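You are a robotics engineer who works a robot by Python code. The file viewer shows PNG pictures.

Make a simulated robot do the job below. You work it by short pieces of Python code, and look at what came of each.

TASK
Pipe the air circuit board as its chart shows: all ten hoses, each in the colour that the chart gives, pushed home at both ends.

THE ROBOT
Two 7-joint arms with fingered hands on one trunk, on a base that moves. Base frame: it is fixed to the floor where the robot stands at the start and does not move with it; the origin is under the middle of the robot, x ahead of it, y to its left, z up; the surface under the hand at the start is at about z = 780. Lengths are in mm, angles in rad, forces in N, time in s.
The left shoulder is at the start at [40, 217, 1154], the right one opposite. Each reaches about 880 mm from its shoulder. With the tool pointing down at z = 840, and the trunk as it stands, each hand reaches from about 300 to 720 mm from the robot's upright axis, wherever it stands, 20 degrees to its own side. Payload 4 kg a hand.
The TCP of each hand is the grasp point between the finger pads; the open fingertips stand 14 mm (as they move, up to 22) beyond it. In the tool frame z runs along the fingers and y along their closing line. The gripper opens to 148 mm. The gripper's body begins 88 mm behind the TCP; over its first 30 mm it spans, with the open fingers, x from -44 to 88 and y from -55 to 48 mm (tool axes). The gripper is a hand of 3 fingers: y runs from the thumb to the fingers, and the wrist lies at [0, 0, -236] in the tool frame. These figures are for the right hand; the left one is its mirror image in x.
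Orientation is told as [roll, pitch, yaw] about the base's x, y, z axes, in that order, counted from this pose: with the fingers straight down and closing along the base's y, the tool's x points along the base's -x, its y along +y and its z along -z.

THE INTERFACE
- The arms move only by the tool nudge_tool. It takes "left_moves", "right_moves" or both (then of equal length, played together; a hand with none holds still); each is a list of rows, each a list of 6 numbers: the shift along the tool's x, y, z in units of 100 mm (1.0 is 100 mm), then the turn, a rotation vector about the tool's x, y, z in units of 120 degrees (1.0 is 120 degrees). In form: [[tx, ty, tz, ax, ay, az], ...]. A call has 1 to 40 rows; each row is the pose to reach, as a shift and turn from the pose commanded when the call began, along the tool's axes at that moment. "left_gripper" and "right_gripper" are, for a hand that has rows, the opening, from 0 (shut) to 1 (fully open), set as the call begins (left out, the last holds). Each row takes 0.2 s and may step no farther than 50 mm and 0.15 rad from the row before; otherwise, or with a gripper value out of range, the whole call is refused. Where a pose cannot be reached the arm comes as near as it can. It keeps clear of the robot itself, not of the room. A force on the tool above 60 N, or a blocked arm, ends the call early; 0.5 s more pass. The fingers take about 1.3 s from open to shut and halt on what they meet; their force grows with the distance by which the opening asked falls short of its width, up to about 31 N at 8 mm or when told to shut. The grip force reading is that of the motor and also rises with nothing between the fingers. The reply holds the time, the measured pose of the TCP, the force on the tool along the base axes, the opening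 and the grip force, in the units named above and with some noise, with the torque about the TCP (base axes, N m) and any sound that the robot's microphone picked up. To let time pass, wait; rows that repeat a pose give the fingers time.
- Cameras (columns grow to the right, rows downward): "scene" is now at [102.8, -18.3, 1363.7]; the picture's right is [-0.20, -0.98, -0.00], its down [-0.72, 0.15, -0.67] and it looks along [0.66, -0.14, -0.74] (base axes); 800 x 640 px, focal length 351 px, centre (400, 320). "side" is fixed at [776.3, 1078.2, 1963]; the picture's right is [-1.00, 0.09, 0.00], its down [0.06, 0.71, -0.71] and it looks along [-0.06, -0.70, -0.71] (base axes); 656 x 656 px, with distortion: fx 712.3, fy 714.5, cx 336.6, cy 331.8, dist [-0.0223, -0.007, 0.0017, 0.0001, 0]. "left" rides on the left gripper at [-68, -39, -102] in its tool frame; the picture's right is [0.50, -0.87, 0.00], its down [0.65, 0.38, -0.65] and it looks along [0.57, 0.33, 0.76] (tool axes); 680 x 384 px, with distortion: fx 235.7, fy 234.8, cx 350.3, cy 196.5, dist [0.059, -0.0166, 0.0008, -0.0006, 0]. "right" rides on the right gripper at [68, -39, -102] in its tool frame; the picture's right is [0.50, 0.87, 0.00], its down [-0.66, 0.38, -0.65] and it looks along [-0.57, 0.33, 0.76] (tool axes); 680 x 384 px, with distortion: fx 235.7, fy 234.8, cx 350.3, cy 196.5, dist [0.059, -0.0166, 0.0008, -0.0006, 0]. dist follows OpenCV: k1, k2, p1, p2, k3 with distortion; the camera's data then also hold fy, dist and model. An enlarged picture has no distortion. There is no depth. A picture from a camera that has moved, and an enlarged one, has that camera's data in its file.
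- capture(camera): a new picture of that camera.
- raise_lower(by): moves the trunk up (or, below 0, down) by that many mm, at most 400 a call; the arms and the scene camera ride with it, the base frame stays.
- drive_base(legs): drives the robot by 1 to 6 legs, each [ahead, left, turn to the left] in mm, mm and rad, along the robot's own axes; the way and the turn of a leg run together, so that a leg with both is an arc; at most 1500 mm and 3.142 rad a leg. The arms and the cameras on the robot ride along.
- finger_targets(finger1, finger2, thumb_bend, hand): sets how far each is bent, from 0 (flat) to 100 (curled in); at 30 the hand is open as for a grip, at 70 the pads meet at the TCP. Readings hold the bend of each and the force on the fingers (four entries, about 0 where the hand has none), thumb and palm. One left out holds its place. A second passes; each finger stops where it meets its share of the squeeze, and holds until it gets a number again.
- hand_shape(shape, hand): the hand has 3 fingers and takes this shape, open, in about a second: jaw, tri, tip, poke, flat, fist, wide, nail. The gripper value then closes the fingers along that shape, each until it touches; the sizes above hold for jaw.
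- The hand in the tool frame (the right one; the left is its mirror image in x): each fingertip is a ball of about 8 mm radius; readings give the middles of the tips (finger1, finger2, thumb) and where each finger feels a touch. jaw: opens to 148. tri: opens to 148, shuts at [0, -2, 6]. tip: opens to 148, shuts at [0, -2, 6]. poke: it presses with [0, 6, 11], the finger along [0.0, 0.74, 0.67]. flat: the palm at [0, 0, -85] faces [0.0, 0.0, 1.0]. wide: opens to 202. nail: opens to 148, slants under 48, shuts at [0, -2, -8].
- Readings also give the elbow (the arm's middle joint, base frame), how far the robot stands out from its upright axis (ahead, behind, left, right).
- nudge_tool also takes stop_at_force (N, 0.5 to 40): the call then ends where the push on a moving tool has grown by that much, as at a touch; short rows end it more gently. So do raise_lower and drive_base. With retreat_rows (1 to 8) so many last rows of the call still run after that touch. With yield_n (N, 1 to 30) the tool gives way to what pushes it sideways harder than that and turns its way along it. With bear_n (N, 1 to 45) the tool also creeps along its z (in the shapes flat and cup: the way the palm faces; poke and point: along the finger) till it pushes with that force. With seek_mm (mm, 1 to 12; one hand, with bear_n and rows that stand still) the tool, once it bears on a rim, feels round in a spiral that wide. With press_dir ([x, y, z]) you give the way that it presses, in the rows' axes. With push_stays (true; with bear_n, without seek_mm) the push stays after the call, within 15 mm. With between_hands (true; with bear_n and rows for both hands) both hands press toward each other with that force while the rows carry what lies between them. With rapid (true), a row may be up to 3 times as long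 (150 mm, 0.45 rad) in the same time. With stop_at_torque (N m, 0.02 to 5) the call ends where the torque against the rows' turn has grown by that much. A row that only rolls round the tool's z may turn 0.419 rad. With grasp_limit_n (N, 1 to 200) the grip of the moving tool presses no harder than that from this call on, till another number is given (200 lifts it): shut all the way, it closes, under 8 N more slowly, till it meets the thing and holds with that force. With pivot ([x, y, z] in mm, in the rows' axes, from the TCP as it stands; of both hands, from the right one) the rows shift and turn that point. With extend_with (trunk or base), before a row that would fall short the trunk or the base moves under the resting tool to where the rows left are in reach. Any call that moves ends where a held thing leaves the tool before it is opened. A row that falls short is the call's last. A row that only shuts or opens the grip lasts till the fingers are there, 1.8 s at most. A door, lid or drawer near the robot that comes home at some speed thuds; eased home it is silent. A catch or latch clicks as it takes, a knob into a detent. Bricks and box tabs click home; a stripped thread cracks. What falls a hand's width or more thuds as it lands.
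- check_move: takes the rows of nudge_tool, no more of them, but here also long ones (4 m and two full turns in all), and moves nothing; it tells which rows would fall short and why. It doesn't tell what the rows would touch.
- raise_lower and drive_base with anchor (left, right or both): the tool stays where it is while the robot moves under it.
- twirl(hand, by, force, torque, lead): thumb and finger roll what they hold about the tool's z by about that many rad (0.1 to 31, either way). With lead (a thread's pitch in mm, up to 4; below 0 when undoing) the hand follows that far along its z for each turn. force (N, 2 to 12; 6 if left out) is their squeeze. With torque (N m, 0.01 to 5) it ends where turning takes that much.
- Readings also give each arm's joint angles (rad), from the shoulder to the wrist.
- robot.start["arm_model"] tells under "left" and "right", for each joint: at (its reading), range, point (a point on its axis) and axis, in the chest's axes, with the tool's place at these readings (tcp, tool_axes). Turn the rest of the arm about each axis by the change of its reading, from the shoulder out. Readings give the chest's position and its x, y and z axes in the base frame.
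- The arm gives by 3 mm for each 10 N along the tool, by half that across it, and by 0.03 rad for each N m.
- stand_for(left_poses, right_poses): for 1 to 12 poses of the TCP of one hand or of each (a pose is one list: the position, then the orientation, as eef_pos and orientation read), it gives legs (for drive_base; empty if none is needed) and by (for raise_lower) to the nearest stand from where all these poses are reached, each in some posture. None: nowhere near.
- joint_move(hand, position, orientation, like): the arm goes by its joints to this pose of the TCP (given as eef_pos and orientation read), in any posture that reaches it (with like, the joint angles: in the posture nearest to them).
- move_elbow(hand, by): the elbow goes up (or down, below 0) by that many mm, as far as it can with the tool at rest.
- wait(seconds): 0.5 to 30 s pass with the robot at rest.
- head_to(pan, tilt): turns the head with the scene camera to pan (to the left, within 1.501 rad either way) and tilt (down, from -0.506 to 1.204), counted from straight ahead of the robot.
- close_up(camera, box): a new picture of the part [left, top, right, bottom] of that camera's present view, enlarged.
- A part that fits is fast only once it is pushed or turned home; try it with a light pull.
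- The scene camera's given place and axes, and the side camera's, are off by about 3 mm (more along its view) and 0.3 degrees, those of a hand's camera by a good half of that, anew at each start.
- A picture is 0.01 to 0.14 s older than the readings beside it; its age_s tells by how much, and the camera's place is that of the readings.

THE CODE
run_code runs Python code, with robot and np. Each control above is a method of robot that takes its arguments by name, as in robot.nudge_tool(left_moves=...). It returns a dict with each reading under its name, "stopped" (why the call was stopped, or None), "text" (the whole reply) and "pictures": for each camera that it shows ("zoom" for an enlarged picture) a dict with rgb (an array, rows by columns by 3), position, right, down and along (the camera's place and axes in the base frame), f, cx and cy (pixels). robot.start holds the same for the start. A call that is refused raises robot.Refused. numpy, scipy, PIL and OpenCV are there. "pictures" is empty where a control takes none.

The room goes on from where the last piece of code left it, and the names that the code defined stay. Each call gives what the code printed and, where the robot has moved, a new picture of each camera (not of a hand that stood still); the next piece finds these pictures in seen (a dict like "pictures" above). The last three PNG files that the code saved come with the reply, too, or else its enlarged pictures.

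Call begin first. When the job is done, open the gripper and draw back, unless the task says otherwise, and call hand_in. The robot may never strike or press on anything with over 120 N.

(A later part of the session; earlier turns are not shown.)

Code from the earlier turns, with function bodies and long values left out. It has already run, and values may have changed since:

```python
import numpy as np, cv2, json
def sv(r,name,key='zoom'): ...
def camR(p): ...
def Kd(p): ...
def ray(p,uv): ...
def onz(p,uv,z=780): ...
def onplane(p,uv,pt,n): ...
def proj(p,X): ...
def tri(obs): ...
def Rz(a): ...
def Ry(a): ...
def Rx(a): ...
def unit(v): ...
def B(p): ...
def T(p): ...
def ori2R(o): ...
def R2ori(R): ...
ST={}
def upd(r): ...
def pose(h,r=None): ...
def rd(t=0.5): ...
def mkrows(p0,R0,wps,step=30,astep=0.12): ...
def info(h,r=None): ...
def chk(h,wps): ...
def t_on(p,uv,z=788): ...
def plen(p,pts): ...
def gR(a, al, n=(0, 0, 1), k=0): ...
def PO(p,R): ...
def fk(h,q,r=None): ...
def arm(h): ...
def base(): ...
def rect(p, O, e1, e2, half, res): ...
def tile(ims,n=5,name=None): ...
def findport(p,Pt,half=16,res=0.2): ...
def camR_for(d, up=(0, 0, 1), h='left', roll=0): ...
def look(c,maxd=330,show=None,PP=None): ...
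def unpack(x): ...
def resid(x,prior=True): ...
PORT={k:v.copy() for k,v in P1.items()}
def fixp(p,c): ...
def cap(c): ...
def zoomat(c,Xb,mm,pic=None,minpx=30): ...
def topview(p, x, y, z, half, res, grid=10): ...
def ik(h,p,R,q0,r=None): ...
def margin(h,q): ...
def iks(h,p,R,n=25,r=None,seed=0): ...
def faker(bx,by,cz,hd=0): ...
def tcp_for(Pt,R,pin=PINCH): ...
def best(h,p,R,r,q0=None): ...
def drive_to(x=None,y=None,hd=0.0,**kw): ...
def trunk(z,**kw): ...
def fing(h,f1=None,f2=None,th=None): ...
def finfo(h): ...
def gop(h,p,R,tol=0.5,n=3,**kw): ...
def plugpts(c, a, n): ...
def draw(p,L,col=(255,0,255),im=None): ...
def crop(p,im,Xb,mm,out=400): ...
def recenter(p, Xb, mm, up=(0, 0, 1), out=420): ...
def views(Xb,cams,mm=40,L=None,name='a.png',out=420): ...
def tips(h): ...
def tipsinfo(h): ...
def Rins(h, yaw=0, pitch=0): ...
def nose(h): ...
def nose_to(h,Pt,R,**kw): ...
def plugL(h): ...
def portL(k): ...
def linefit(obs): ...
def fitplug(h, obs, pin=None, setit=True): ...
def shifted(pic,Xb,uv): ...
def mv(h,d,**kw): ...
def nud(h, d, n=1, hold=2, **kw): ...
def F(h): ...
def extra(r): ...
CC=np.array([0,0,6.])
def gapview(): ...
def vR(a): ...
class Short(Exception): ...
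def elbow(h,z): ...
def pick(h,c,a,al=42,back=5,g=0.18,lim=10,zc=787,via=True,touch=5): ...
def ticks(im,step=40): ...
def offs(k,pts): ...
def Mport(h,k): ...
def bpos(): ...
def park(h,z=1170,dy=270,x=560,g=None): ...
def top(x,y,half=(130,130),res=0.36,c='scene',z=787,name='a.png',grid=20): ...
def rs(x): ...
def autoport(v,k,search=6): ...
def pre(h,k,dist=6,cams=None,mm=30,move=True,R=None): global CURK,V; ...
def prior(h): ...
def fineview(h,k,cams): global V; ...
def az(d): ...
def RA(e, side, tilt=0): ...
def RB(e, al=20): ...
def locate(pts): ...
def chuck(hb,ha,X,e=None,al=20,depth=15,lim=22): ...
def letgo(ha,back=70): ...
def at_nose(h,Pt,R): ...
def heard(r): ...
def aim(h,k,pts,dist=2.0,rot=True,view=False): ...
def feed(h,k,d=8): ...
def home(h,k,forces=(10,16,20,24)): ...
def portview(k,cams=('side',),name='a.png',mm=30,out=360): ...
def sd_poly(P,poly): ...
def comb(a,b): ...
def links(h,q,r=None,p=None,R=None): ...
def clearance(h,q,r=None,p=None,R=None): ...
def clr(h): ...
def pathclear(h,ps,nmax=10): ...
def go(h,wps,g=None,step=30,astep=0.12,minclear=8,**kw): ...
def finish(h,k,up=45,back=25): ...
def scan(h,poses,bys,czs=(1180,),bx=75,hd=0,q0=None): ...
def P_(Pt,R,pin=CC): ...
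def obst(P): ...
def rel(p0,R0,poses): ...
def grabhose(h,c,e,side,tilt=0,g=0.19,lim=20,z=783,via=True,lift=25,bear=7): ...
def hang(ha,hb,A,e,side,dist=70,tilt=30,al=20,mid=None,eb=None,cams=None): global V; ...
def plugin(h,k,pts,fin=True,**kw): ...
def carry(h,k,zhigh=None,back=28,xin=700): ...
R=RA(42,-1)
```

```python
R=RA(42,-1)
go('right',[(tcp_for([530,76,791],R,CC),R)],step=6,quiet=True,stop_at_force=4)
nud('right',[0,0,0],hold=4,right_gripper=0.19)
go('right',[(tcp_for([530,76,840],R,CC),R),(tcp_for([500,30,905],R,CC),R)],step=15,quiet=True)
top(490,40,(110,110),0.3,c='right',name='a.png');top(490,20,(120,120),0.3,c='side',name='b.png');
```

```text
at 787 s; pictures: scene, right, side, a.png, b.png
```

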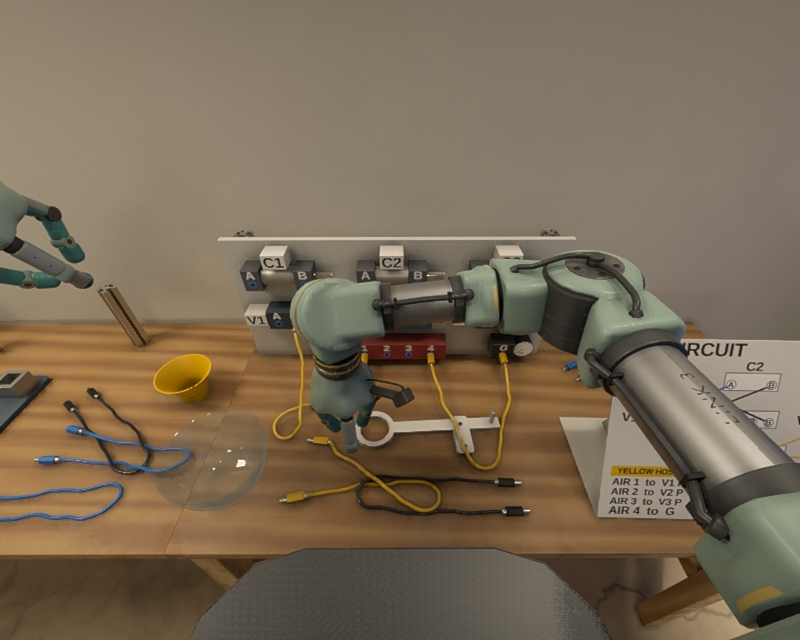

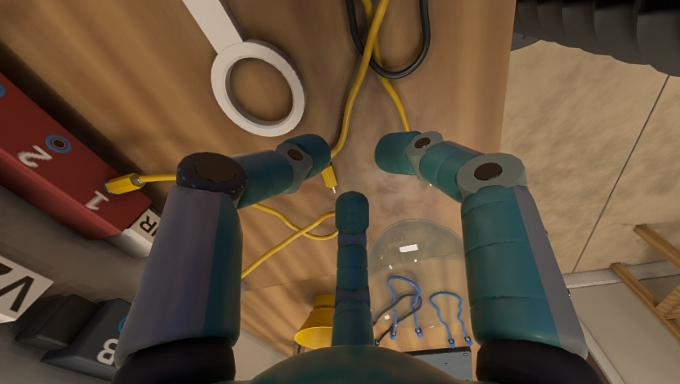

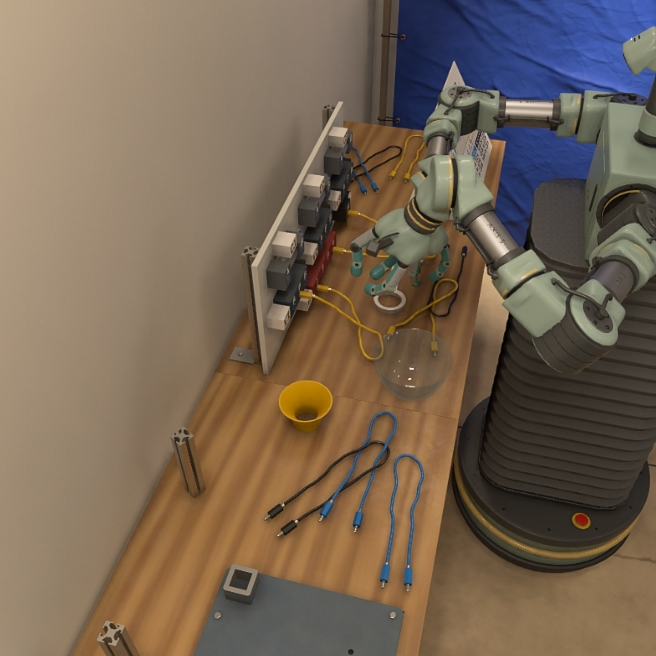

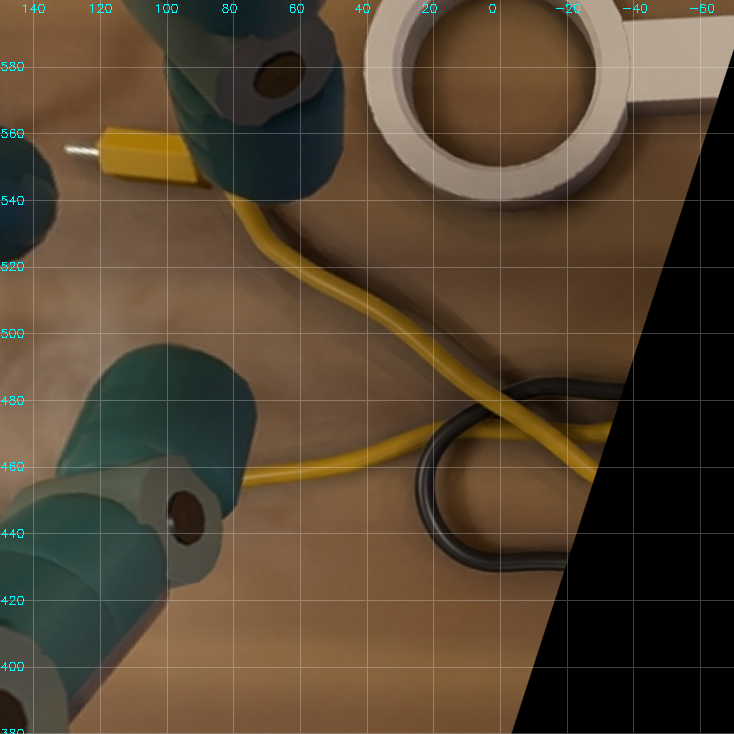

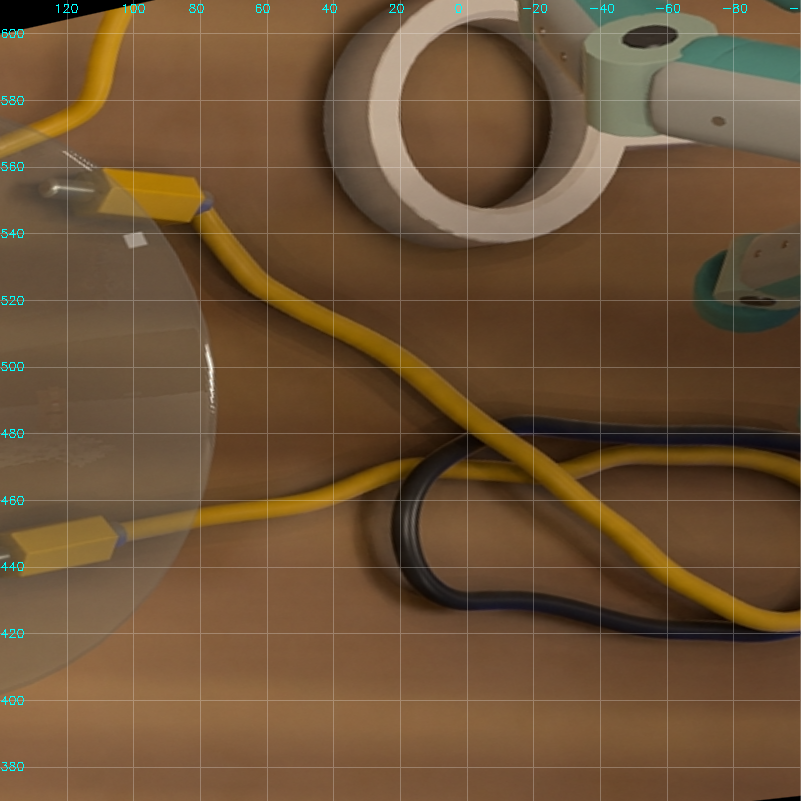

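```python
print([j['range'] for j in robot.start['arm_model']['right']['joints']] if 'joints' in robot.start['arm_model']['right'] else robot.start['arm_model']['right'])
scan('right',[P_([506,30,783],RA(56,1)),(B([560,-200,1200]),RA(70,1,0)),(B([600,-110,1010]),RA(75,1,30))],[-54],q0=np.array([1.5,0,-1.6,1.7,2.0,-1.8,2.5]))
scan('right',[P_([506,30,783],RA(56,-1)),(B([560,-200,1200]),RA(70,-1,0)),(B([600,-110,1010]),RA(110,-1,30)),(B([600,-60,1010]),RA(120,-1,30))],[-54])
```

```text
{'at': [-0.12444, 2.2609, 0.45937, 1.82596, -1.49749, 1.99386, 1.40167], 'range': [[-1.15192, 2.96706], [-0.40143, 2.56563], [-2.56563, 2.56563], [0.03491, 2.51327], [-2.86234, 2.86234], [-2.86234, 2.86234], [-3.00197, 3.00197]], 'point': [[35.7, -144.5, 1.2], [35.7, -214.6, 1.3], [44.1, -299.0, 70.7], [91.7, -487.4, 239.5], [179.4, -466.1, 265.4], [345.9, -377.7, 277.4], [346.3, -377.8, 222.4]], 'axis': [[0.0, -1.0, 0.0017], [-0.9927, 0.0002, 0.1205], [0.0767, -0.7702, 0.6332], [-0.3568, 0.5718, 0.7387], [0.8815, 0.4678, 0.0636], [0.1512, 0.8523, -0.5008], [0.0079, -0.0021, -1.0]], 'slides': [False, False, False, False, False, False, False], 'tcp': [347.7, -378.2, 41.7], 'tool_axes': [[-1.0, 0.0018, -0.0079], [0.0018, 1.0, -0.0021], [0.0079, -0.0021, -1.0]]}
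right -54 1180 ok m0.35 q7 2.5 elz 1139 bowl (44, 'cam') | BAD m0.01 q7 2.0 elz 1382 board (238, 'body') | ok m0.44 q7 1.4 elz 1304 board (114, 'body')
right -54 1180 ok m0.36 q7 -0.6 elz 1135 tool (75, 'body') | BAD m0.01 q7 -1.1 elz 1382 board (235, 'body') | ok m0.11 q7 -2.4 elz 1268 board (49, 'cam') | ok m0.06 q7 -2.5 elz 1254 board (34, 'cam')
at 787 s; pictures: none, as the robot has not moved
```

```python
scan('right',[(B([560,-150,1050]),RA(60,1,20)),(B([570,-290,1150]),RA(70,1,35))],[-54],q0=np.array([1.5,0,-1.6,1.7,2.0,-1.8,2.5]))
go('right',[(tcp_for([506,0,940],RA(-40,1),CC),RA(-40,1))],quiet=True)
go('right',[(tcp_for([506,20,930],RA(50,1),CC),RA(50,1))],quiet=True); arm('right')
grabhose('right',(506,30),50,1); arm('right')
V=views(B([500,30,800]),['right','side','scene'],90,out=400)
```

```text
right -54 1180 ok m0.39 q7 1.9 elz 1360 board (162, 'body') | ok m0.11 q7 1.2 elz 1342 chart (148, 'body')
right q [1.215, -0.009, -1.164, 1.658, 2.295, -2.62, -2.988] elbow [ 461. -234. 1073.] wrist [ 503.   23. 1174.]
Traceback (most recent call last):
  File "code109", line 4, in <module>
    grabhose('right',(506,30),50,1); arm('right')
    ~~~~~~~~^^^^^^^^^^^^^^^^^^^^^^^
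  File "code81", line 4, in grabhose
    if via: go(h,[(tcp_for(P+[0,0,z+130],R,CC),R),(tcp_for(P+[0,0,z+32],R,CC),R)],g=g,quiet=True)
            ~~^^^^^^^^^^^^^^^^^^^^^^^^^^^^^^^^^^^^^^^^^^^^^^^^^^^^^^^^^^^^^^^^^^^^^^^^^^^^^^^^^^^
  File "code77", line 41, in go
    return _go(h,wps,g=g,step=step,astep=astep,**kw)
  File "code46", line 7, in go
    if 'every row is in reach' not in t: raise Short(t.split('\n')[0])
                                         ^^^^^^^^^^^^^^^^^^^^^^^^^^^^^
Short: right hand would fall short: row 4, 5 (row 4: joint 6, 7 at its end (1 is at the shoulder); short by 10.0 mm and 0.0 rad; another posture of the arm reaches the last pose; with extend_with the robot looks for a place from which the rows are in reach)
at 795 s; pictures: scene, right, side
```

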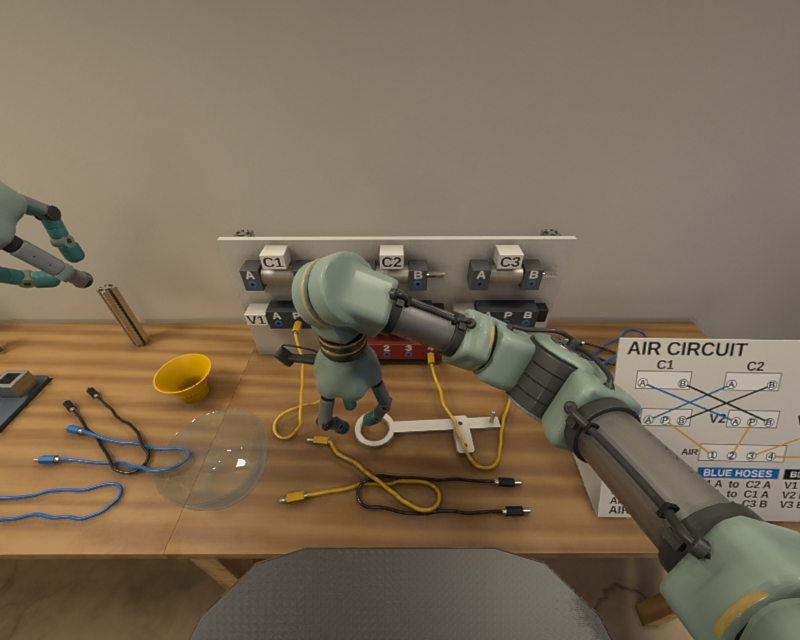

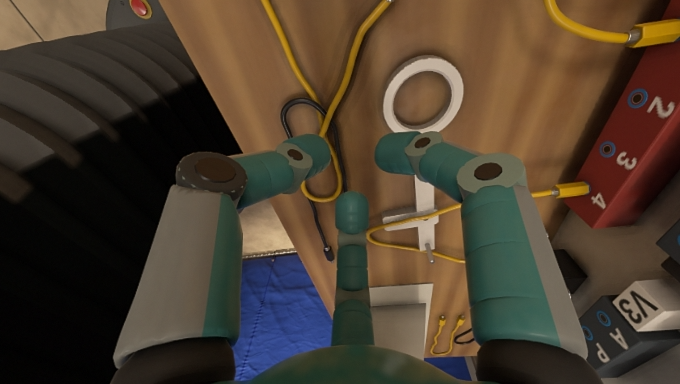

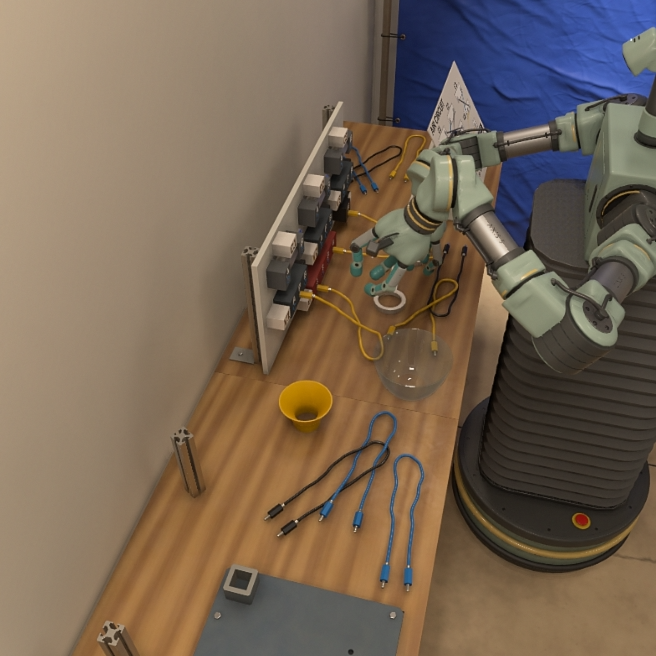

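```python
def spin(h,d,pos=None):
    # turn about the tool's own z by d (rad, + raises q7), in free air
    n=int(np.ceil(abs(d)/1.5)); p0,R0=pose(h)
    for i in range(n):
        p=p0 if pos is None else p0+(B(pos)-p0)*(i+1)/n
        go(h,[(p,R0@Rz(d*(i+1)/n))],quiet=True,astep=0.14)
q=ST['r']['right_joint angles'][6]; spin('right',1.0,[506,0,960]); print(q,ST['r']['right_joint angles'][6])
elbow('right',1230)
spin('right',2*np.pi-1.0-0.5); arm('right')
```

```text
-2.988 -2.168
right q [1.691, 0.108, -1.688, 1.719, 2.204, -1.74, -2.456] elbow [ 480. -274. 1230.] wrist [ 502.    3. 1199.]
right q [2.075, -0.033, -2.183, 1.721, 2.377, -1.098, 1.922] elbow [ 443. -229. 1351.] wrist [ 503.   -1. 1201.]
at 808 s; pictures: scene, right, side
```

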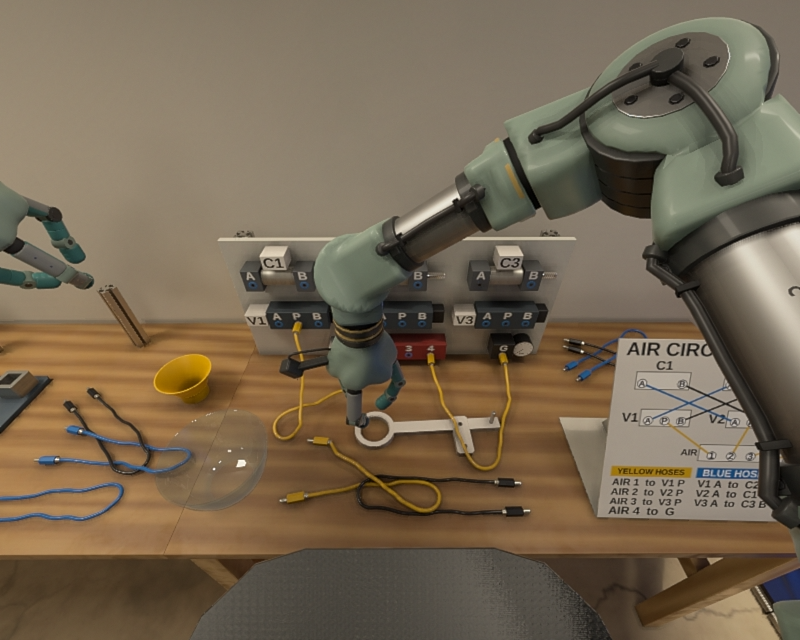

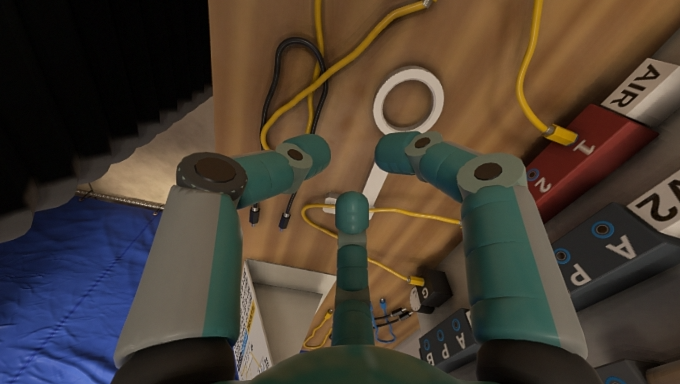

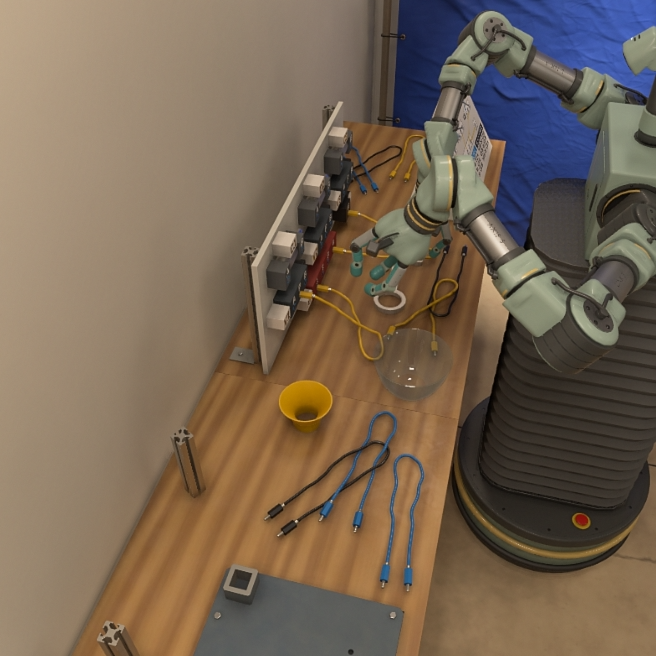

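```python
grabhose('right',(506,30),54,1); arm('right')
V=views(B([500,30,800]),['right','side','scene'],90,out=400)
```

```text
down: tips [[525.1, 37.4, 788.0], [503.1, 7.3, 788.3], [487.2, 42.1, 788.0]] F [-0.7 -0.6  5.4] [1.6, 1.9, 0.0, 0.0, 4.0, 0.0]
shut z [788.9 789.7 788.1] [-0.7  0.5  6.8]
tips [[8.0, 4.9, 5.7], [-6.5, 4.2, 4.9], [0.1, -6.3, 6.5]] w 0.6 None
right q [1.702, -0.124, -2.192, 1.552, 2.037, -1.101, 2.506] elbow [ 474. -196. 1217.] wrist [ 502.   32. 1057.]
at 821 s; pictures: scene, right, side, a.png
```

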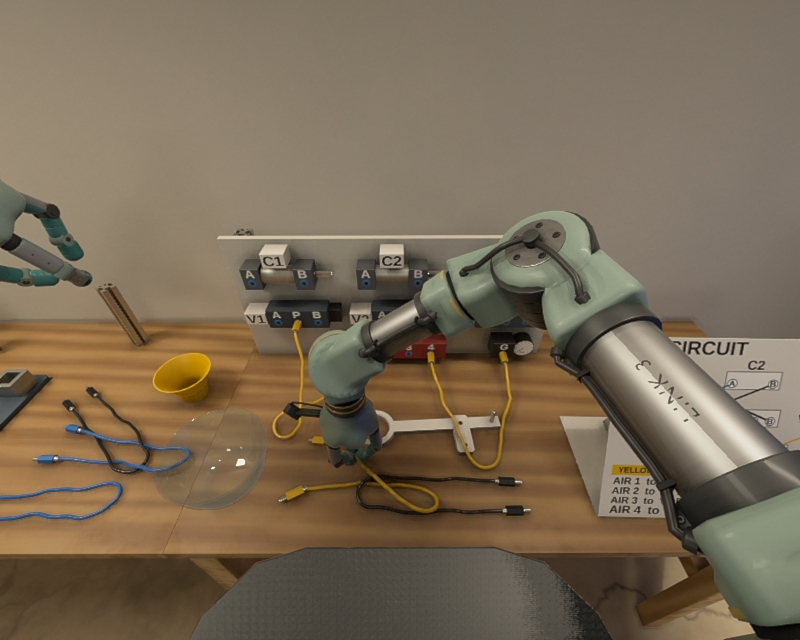

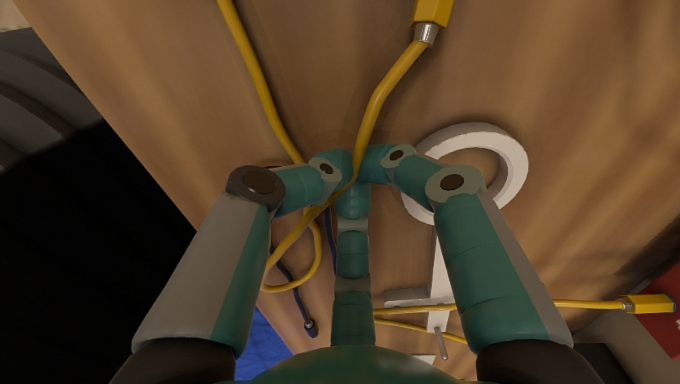

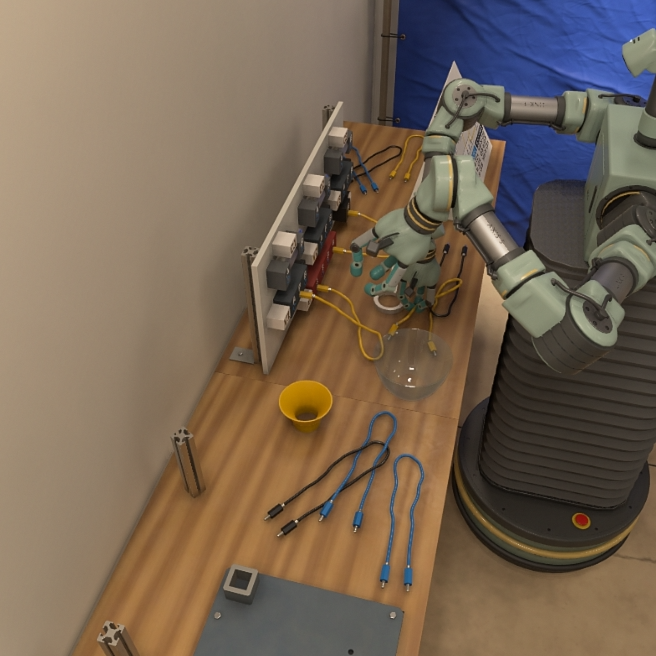

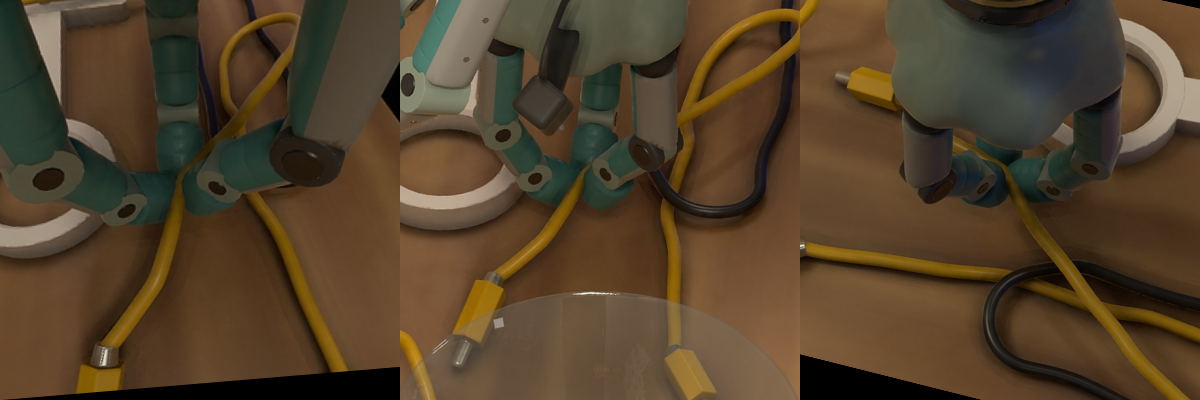

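```python
go('right',[(B([510,10,900]),RA(54,1)),(B([535,-110,1010]),RA(60,1,15))],step=15,quiet=True)
V=views(B([490,-20,880]),['right','side','scene'],200,out=400)
```

```text
at 826 s; pictures: scene, right, side, a.png
```

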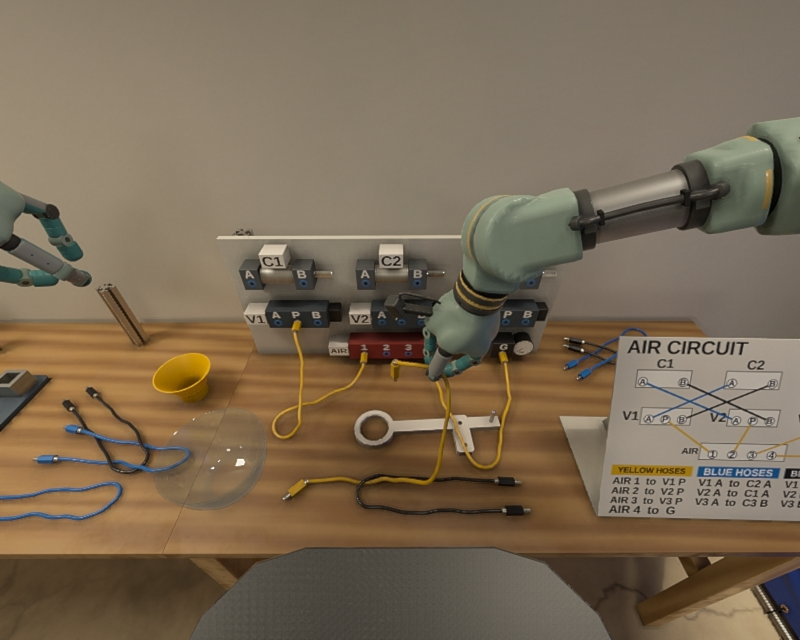

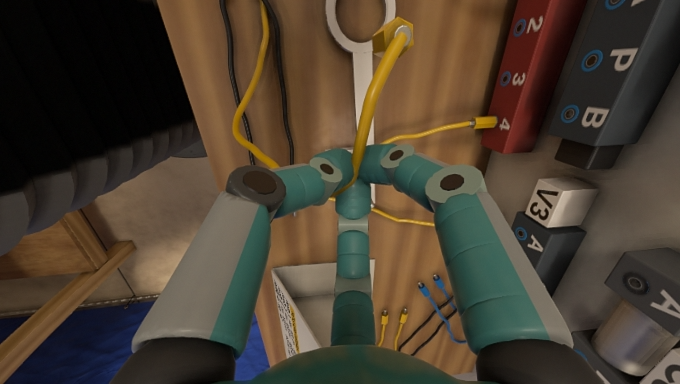

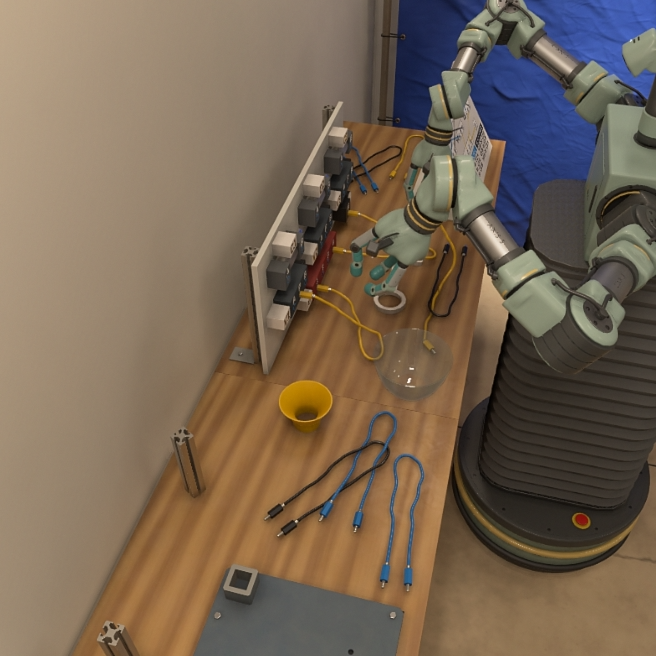

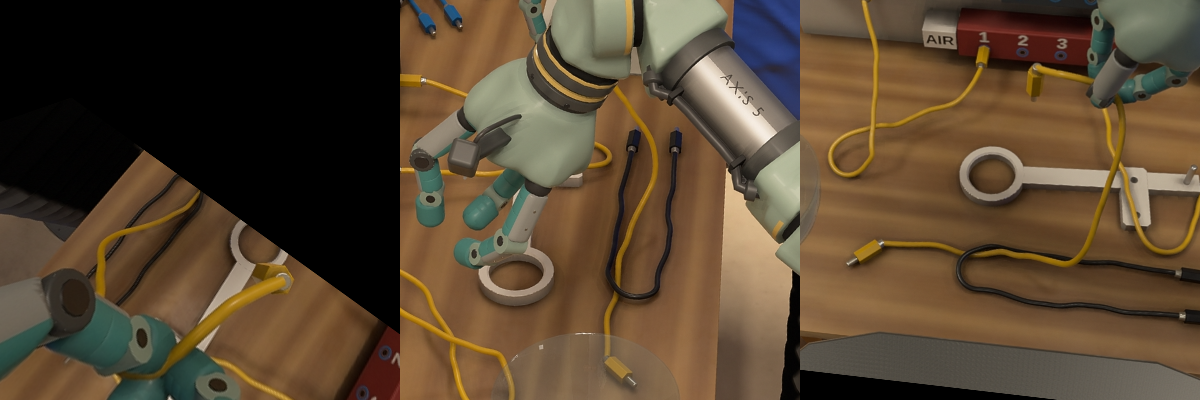

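```python
go('right',[(B([500,-290,1080]),RA(70,1,30))],step=12,quiet=True); clr('right'); arm('right')
V=views(B([470,-100,850]),['side','scene'],200,out=500)
```

```text
right clear {}
right q [2.126, 1.182, -1.908, 2.101, 2.391, -1.333, 1.581] elbow [ 260. -595. 1265.] wrist [ 456. -397. 1288.]
at 832 s; pictures: scene, right, side, a.png
```

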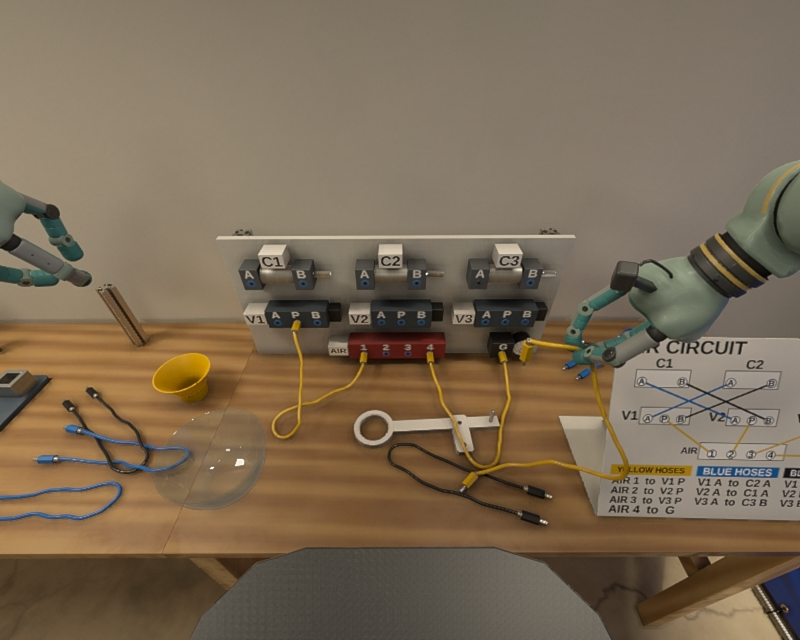

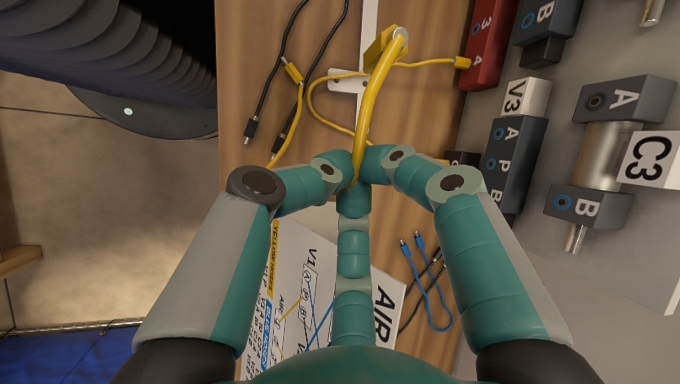

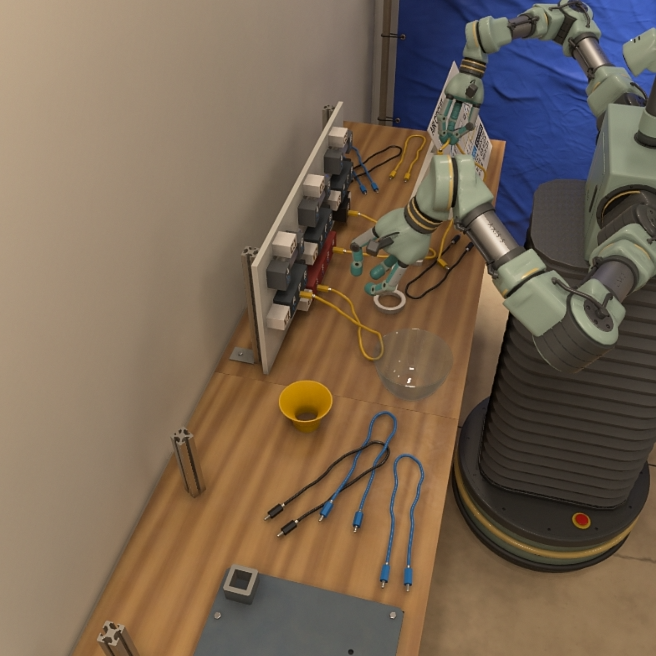

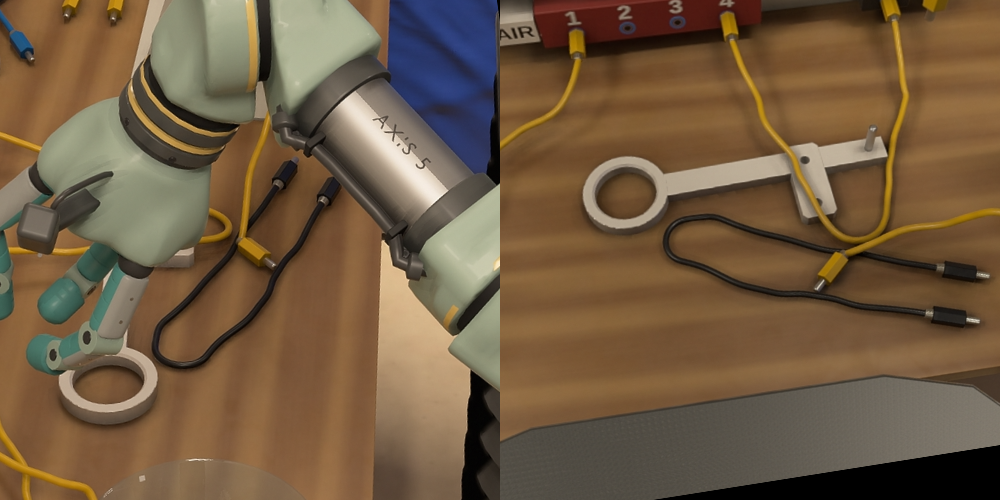

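```python
go('right',[(B([490,-270,1160]),RA(72,1,35)),(B([470,-70,1170]),RA(78,1,35))],step=12,quiet=True); clr('right'); arm('right'); rd(1)
V=views(B([450,0,900]),['side','scene'],220,out=500)
```

```text
right clear {}
right q [2.239, 0.658, -1.778, 2.124, 2.377, -1.026, 1.878] elbow [ 361. -467. 1373.] wrist [ 436. -198. 1366.]
at 839 s; pictures: scene, right, side, a.png
```

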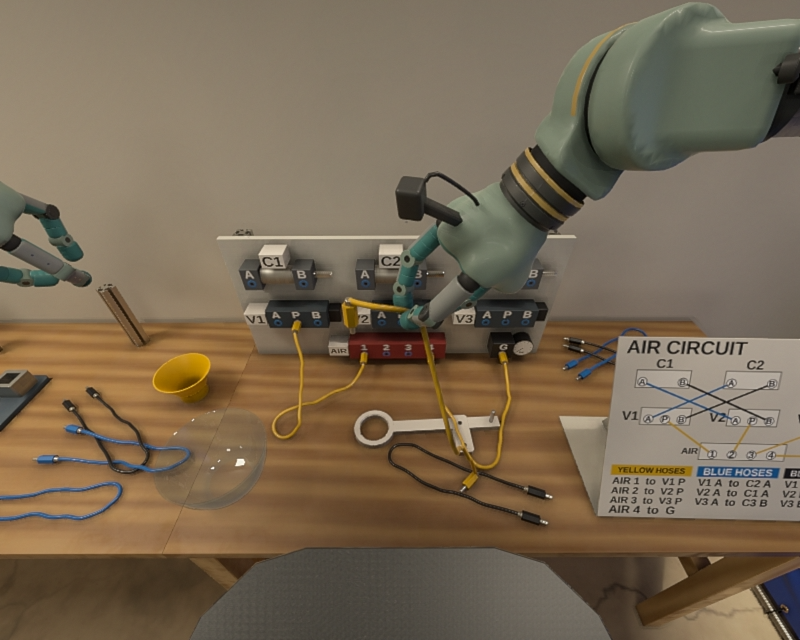

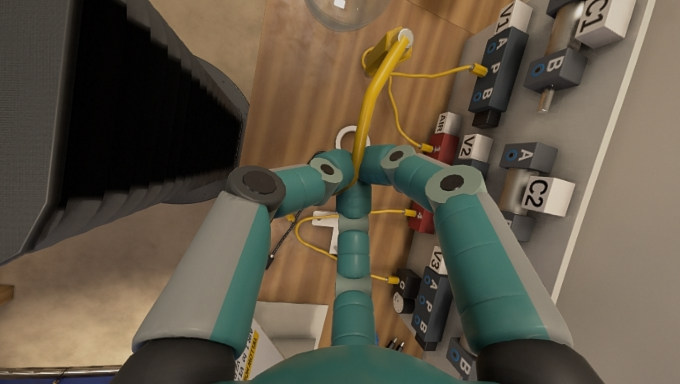

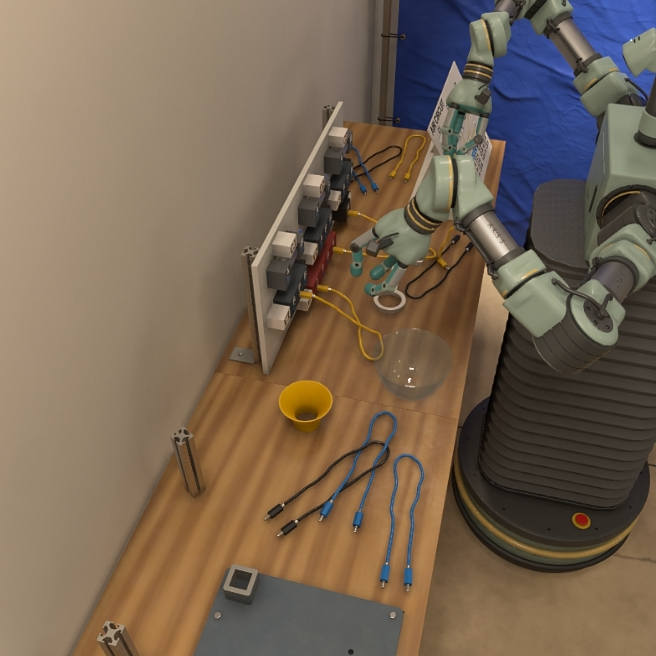

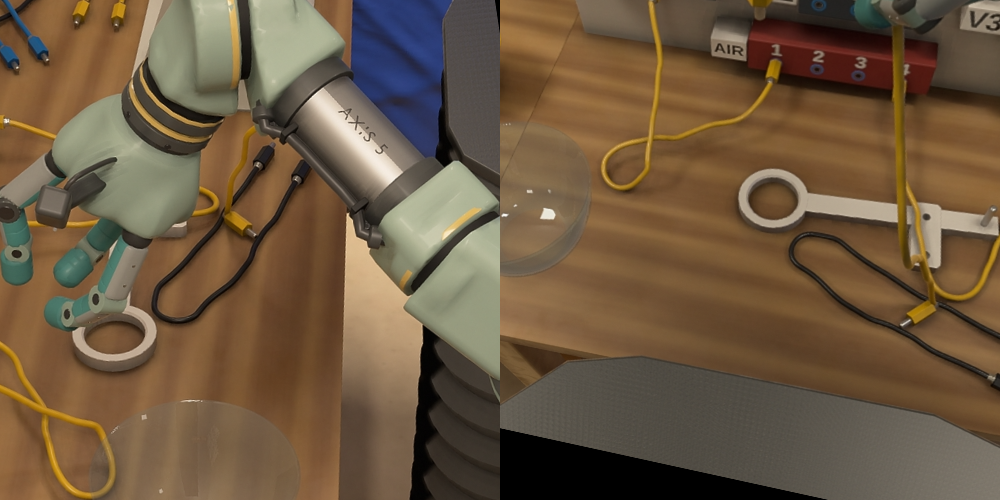

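```python
cz=ST['r']['chest position'][2]; trunk(cz+115); print(ST['r']['chest position'],T(pose('right')[0]))
p,R=pose('right'); go('right',[(B([470,90,T(p)[2]]),R)],step=12,quiet=True); rd(1); arm('right'); info('left')
V=views(B([450,40,900]),['side','scene'],220,out=500)
```

```text
[57.9, -76.0, 1299.3] [ 469.68  -67.26 1286.  ]
right q [2.25, 0.22, -1.765, 1.894, 2.279, -0.885, 2.056] elbow [ 402. -315. 1524.] wrist [ 435.  -41. 1482.]
left T [ 557.3  362.5 1287.1] z [ 0.5   0.   -0.86] y [-0.86  0.   -0.5 ] F [-0.5  0.5 -0.5] w 24.6 gf 0.0 stop None
at 848 s; pictures: scene, right, left, side, a.png
```

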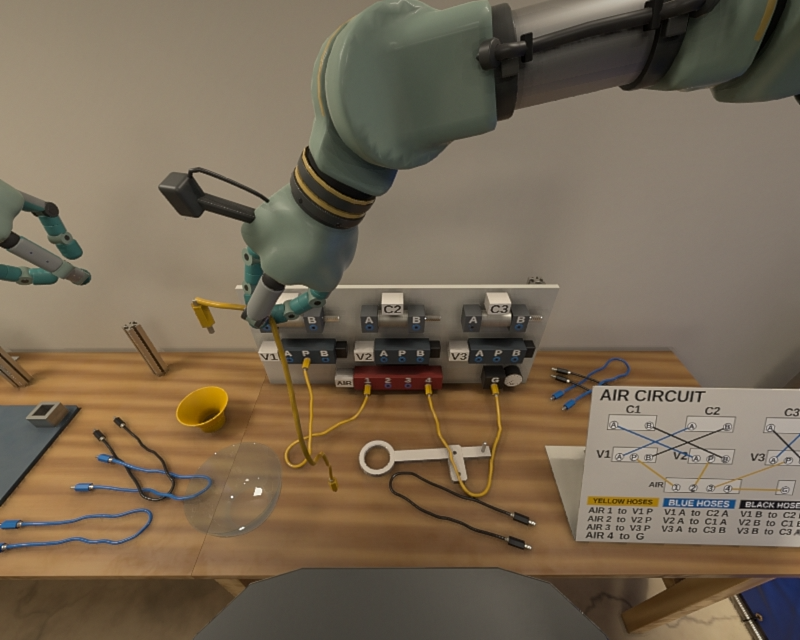

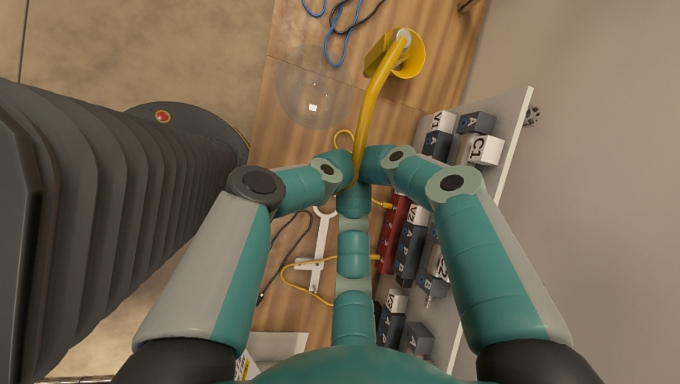

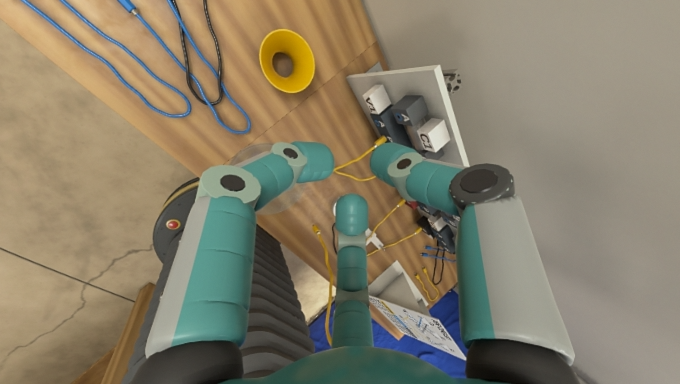

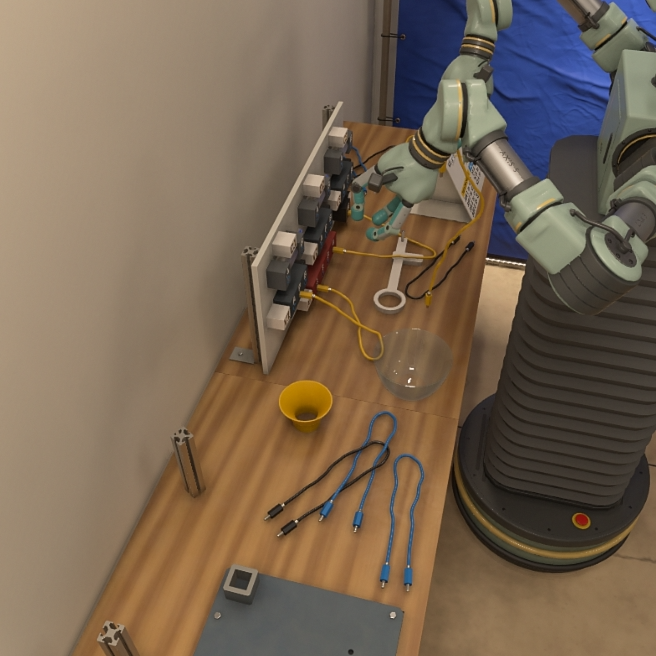

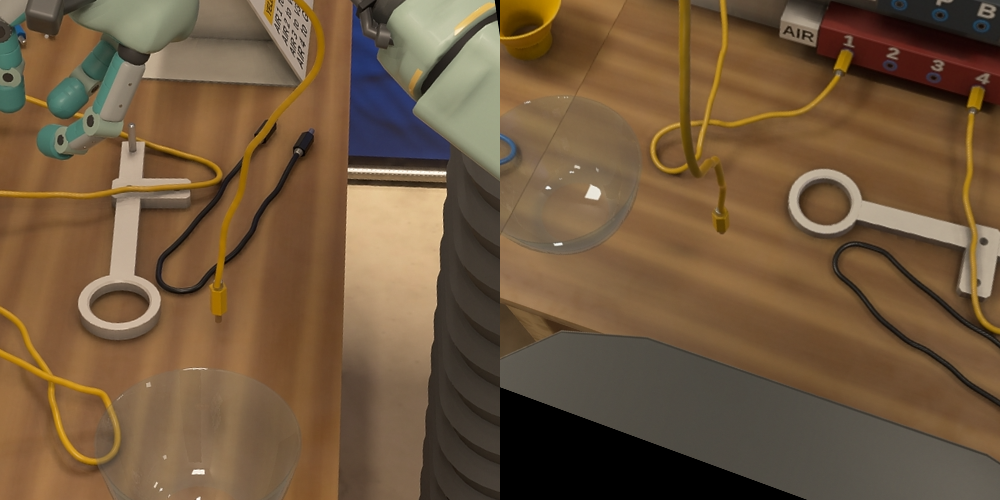

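```python
p,R=pose('right'); go('right',[(B([445,125,T(p)[2]]),R)],step=8,quiet=True); rd(1)
trunk(ST['r']['chest position'][2]-50)
p,R=pose('right'); go('right',[(B([445,50,1190]),R),(B([450,-70,1110]),R)],step=10,quiet=True)
trunk(1190,anchor='right')
hang('right','left',[600,-110,1010],85,1,al=38,eb=100,mid=[(B([490,-120,1050]),R)])
```

```text
right clear {}
left q [1.902, 0.84, -1.874, 1.897, 2.334, -0.991, -0.255] elbow [ 370.  418. 1264.] wrist [ 542.  199. 1237.]
at 872 s; pictures: scene, right, left, side, a.png
```

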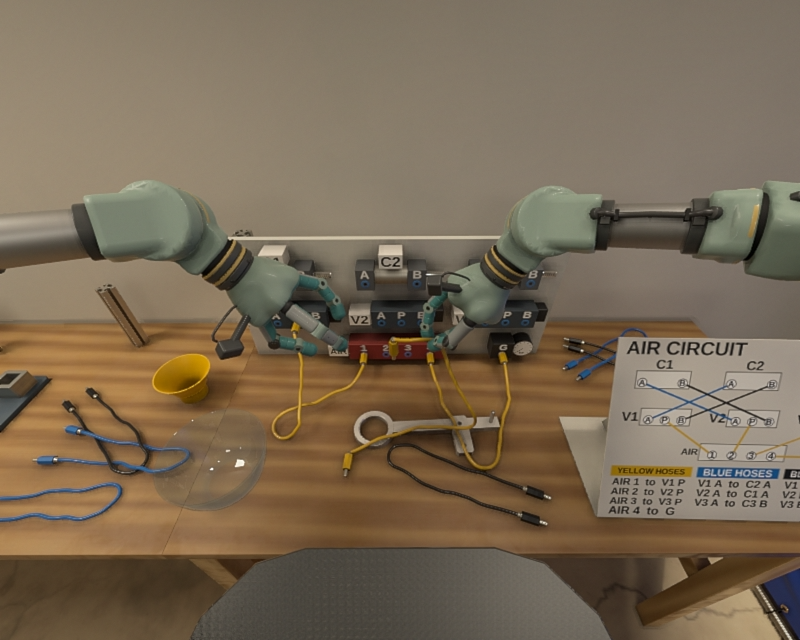

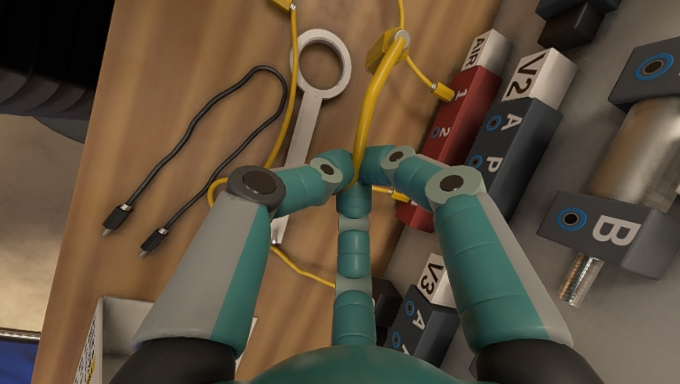

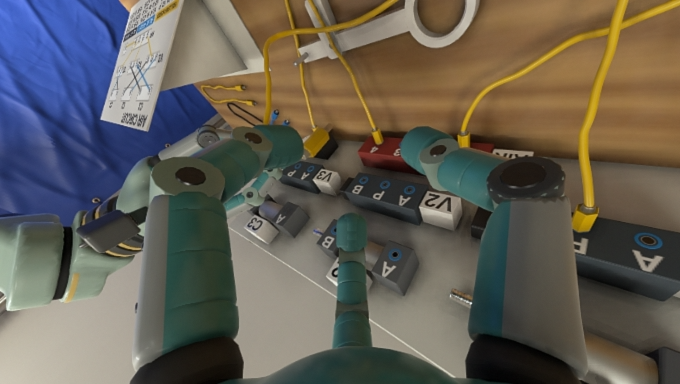

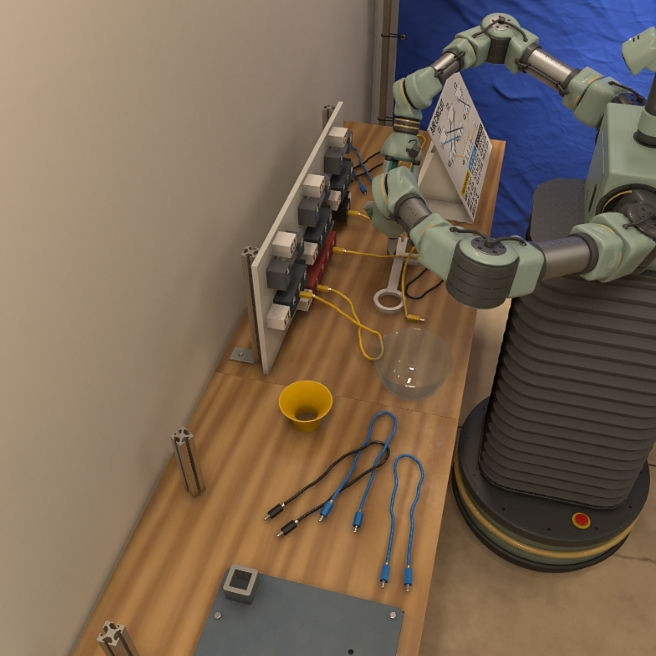

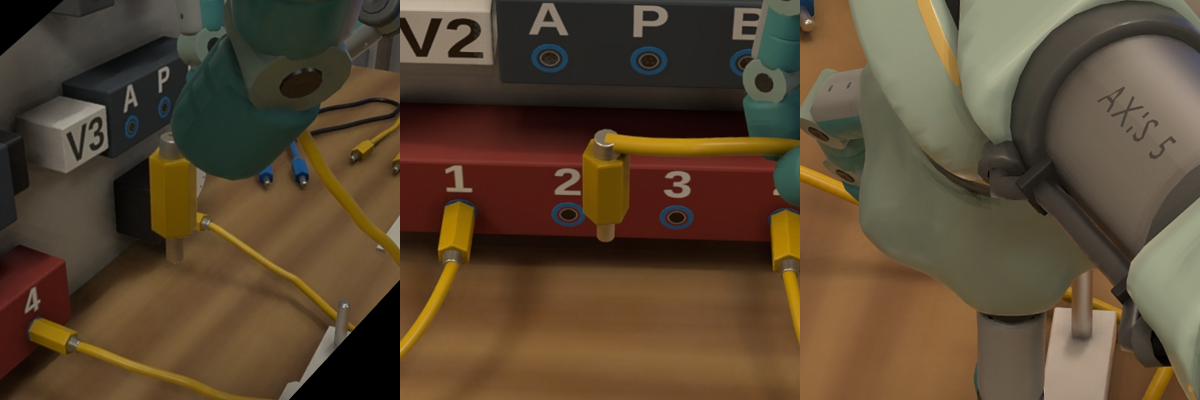

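```python
X=locate({'left':[((173,135),0),((175,260),45.5)],'scene':[((205,136),0),((206,239),45.5)]})
chuck('left','right',X,e=98,al=40,depth=15,lim=20)
letgo('right'); rd(0.5); finfo('left')
V=views(B(nose('left')+[0,0,20]),['left','scene'],40,out=400)
```

```text
ferrule top [ 598.06  -42.41 1013.64] res 1.7
hose azimuth 98 dist 68.0 dz 6.0
left bend [66.0, 70.0, 69.0] tips [[-13.8, 7.0, 5.2], [9.6, 3.8, 3.3], [-0.4, -6.0, 3.6]] ff [20.9, 16.9, 0.0, 0.0, 12.5, 0.0] gf 20.6 [('left_touch', [[-10.0, 5.9, 5.3], [3.9, 3.8, 5.6], [-1.1, -2.5, 4.8]])]
left bend [66.0, 70.0, 69.0] tips [[-15.0, 6.1, 5.0], [9.3, 2.8, 4.2], [0.3, -6.2, 3.1]] ff [18.2, 14.8, 0.0, 0.1, 16.1, 0.0] gf 20.1 [('left_touch', [[-10.2, 5.8, 5.0], [4.0, 3.4, 4.8], [-0.7, -1.8, 4.6]])]
at 884 s; pictures: scene, right, left, side, a.png
```

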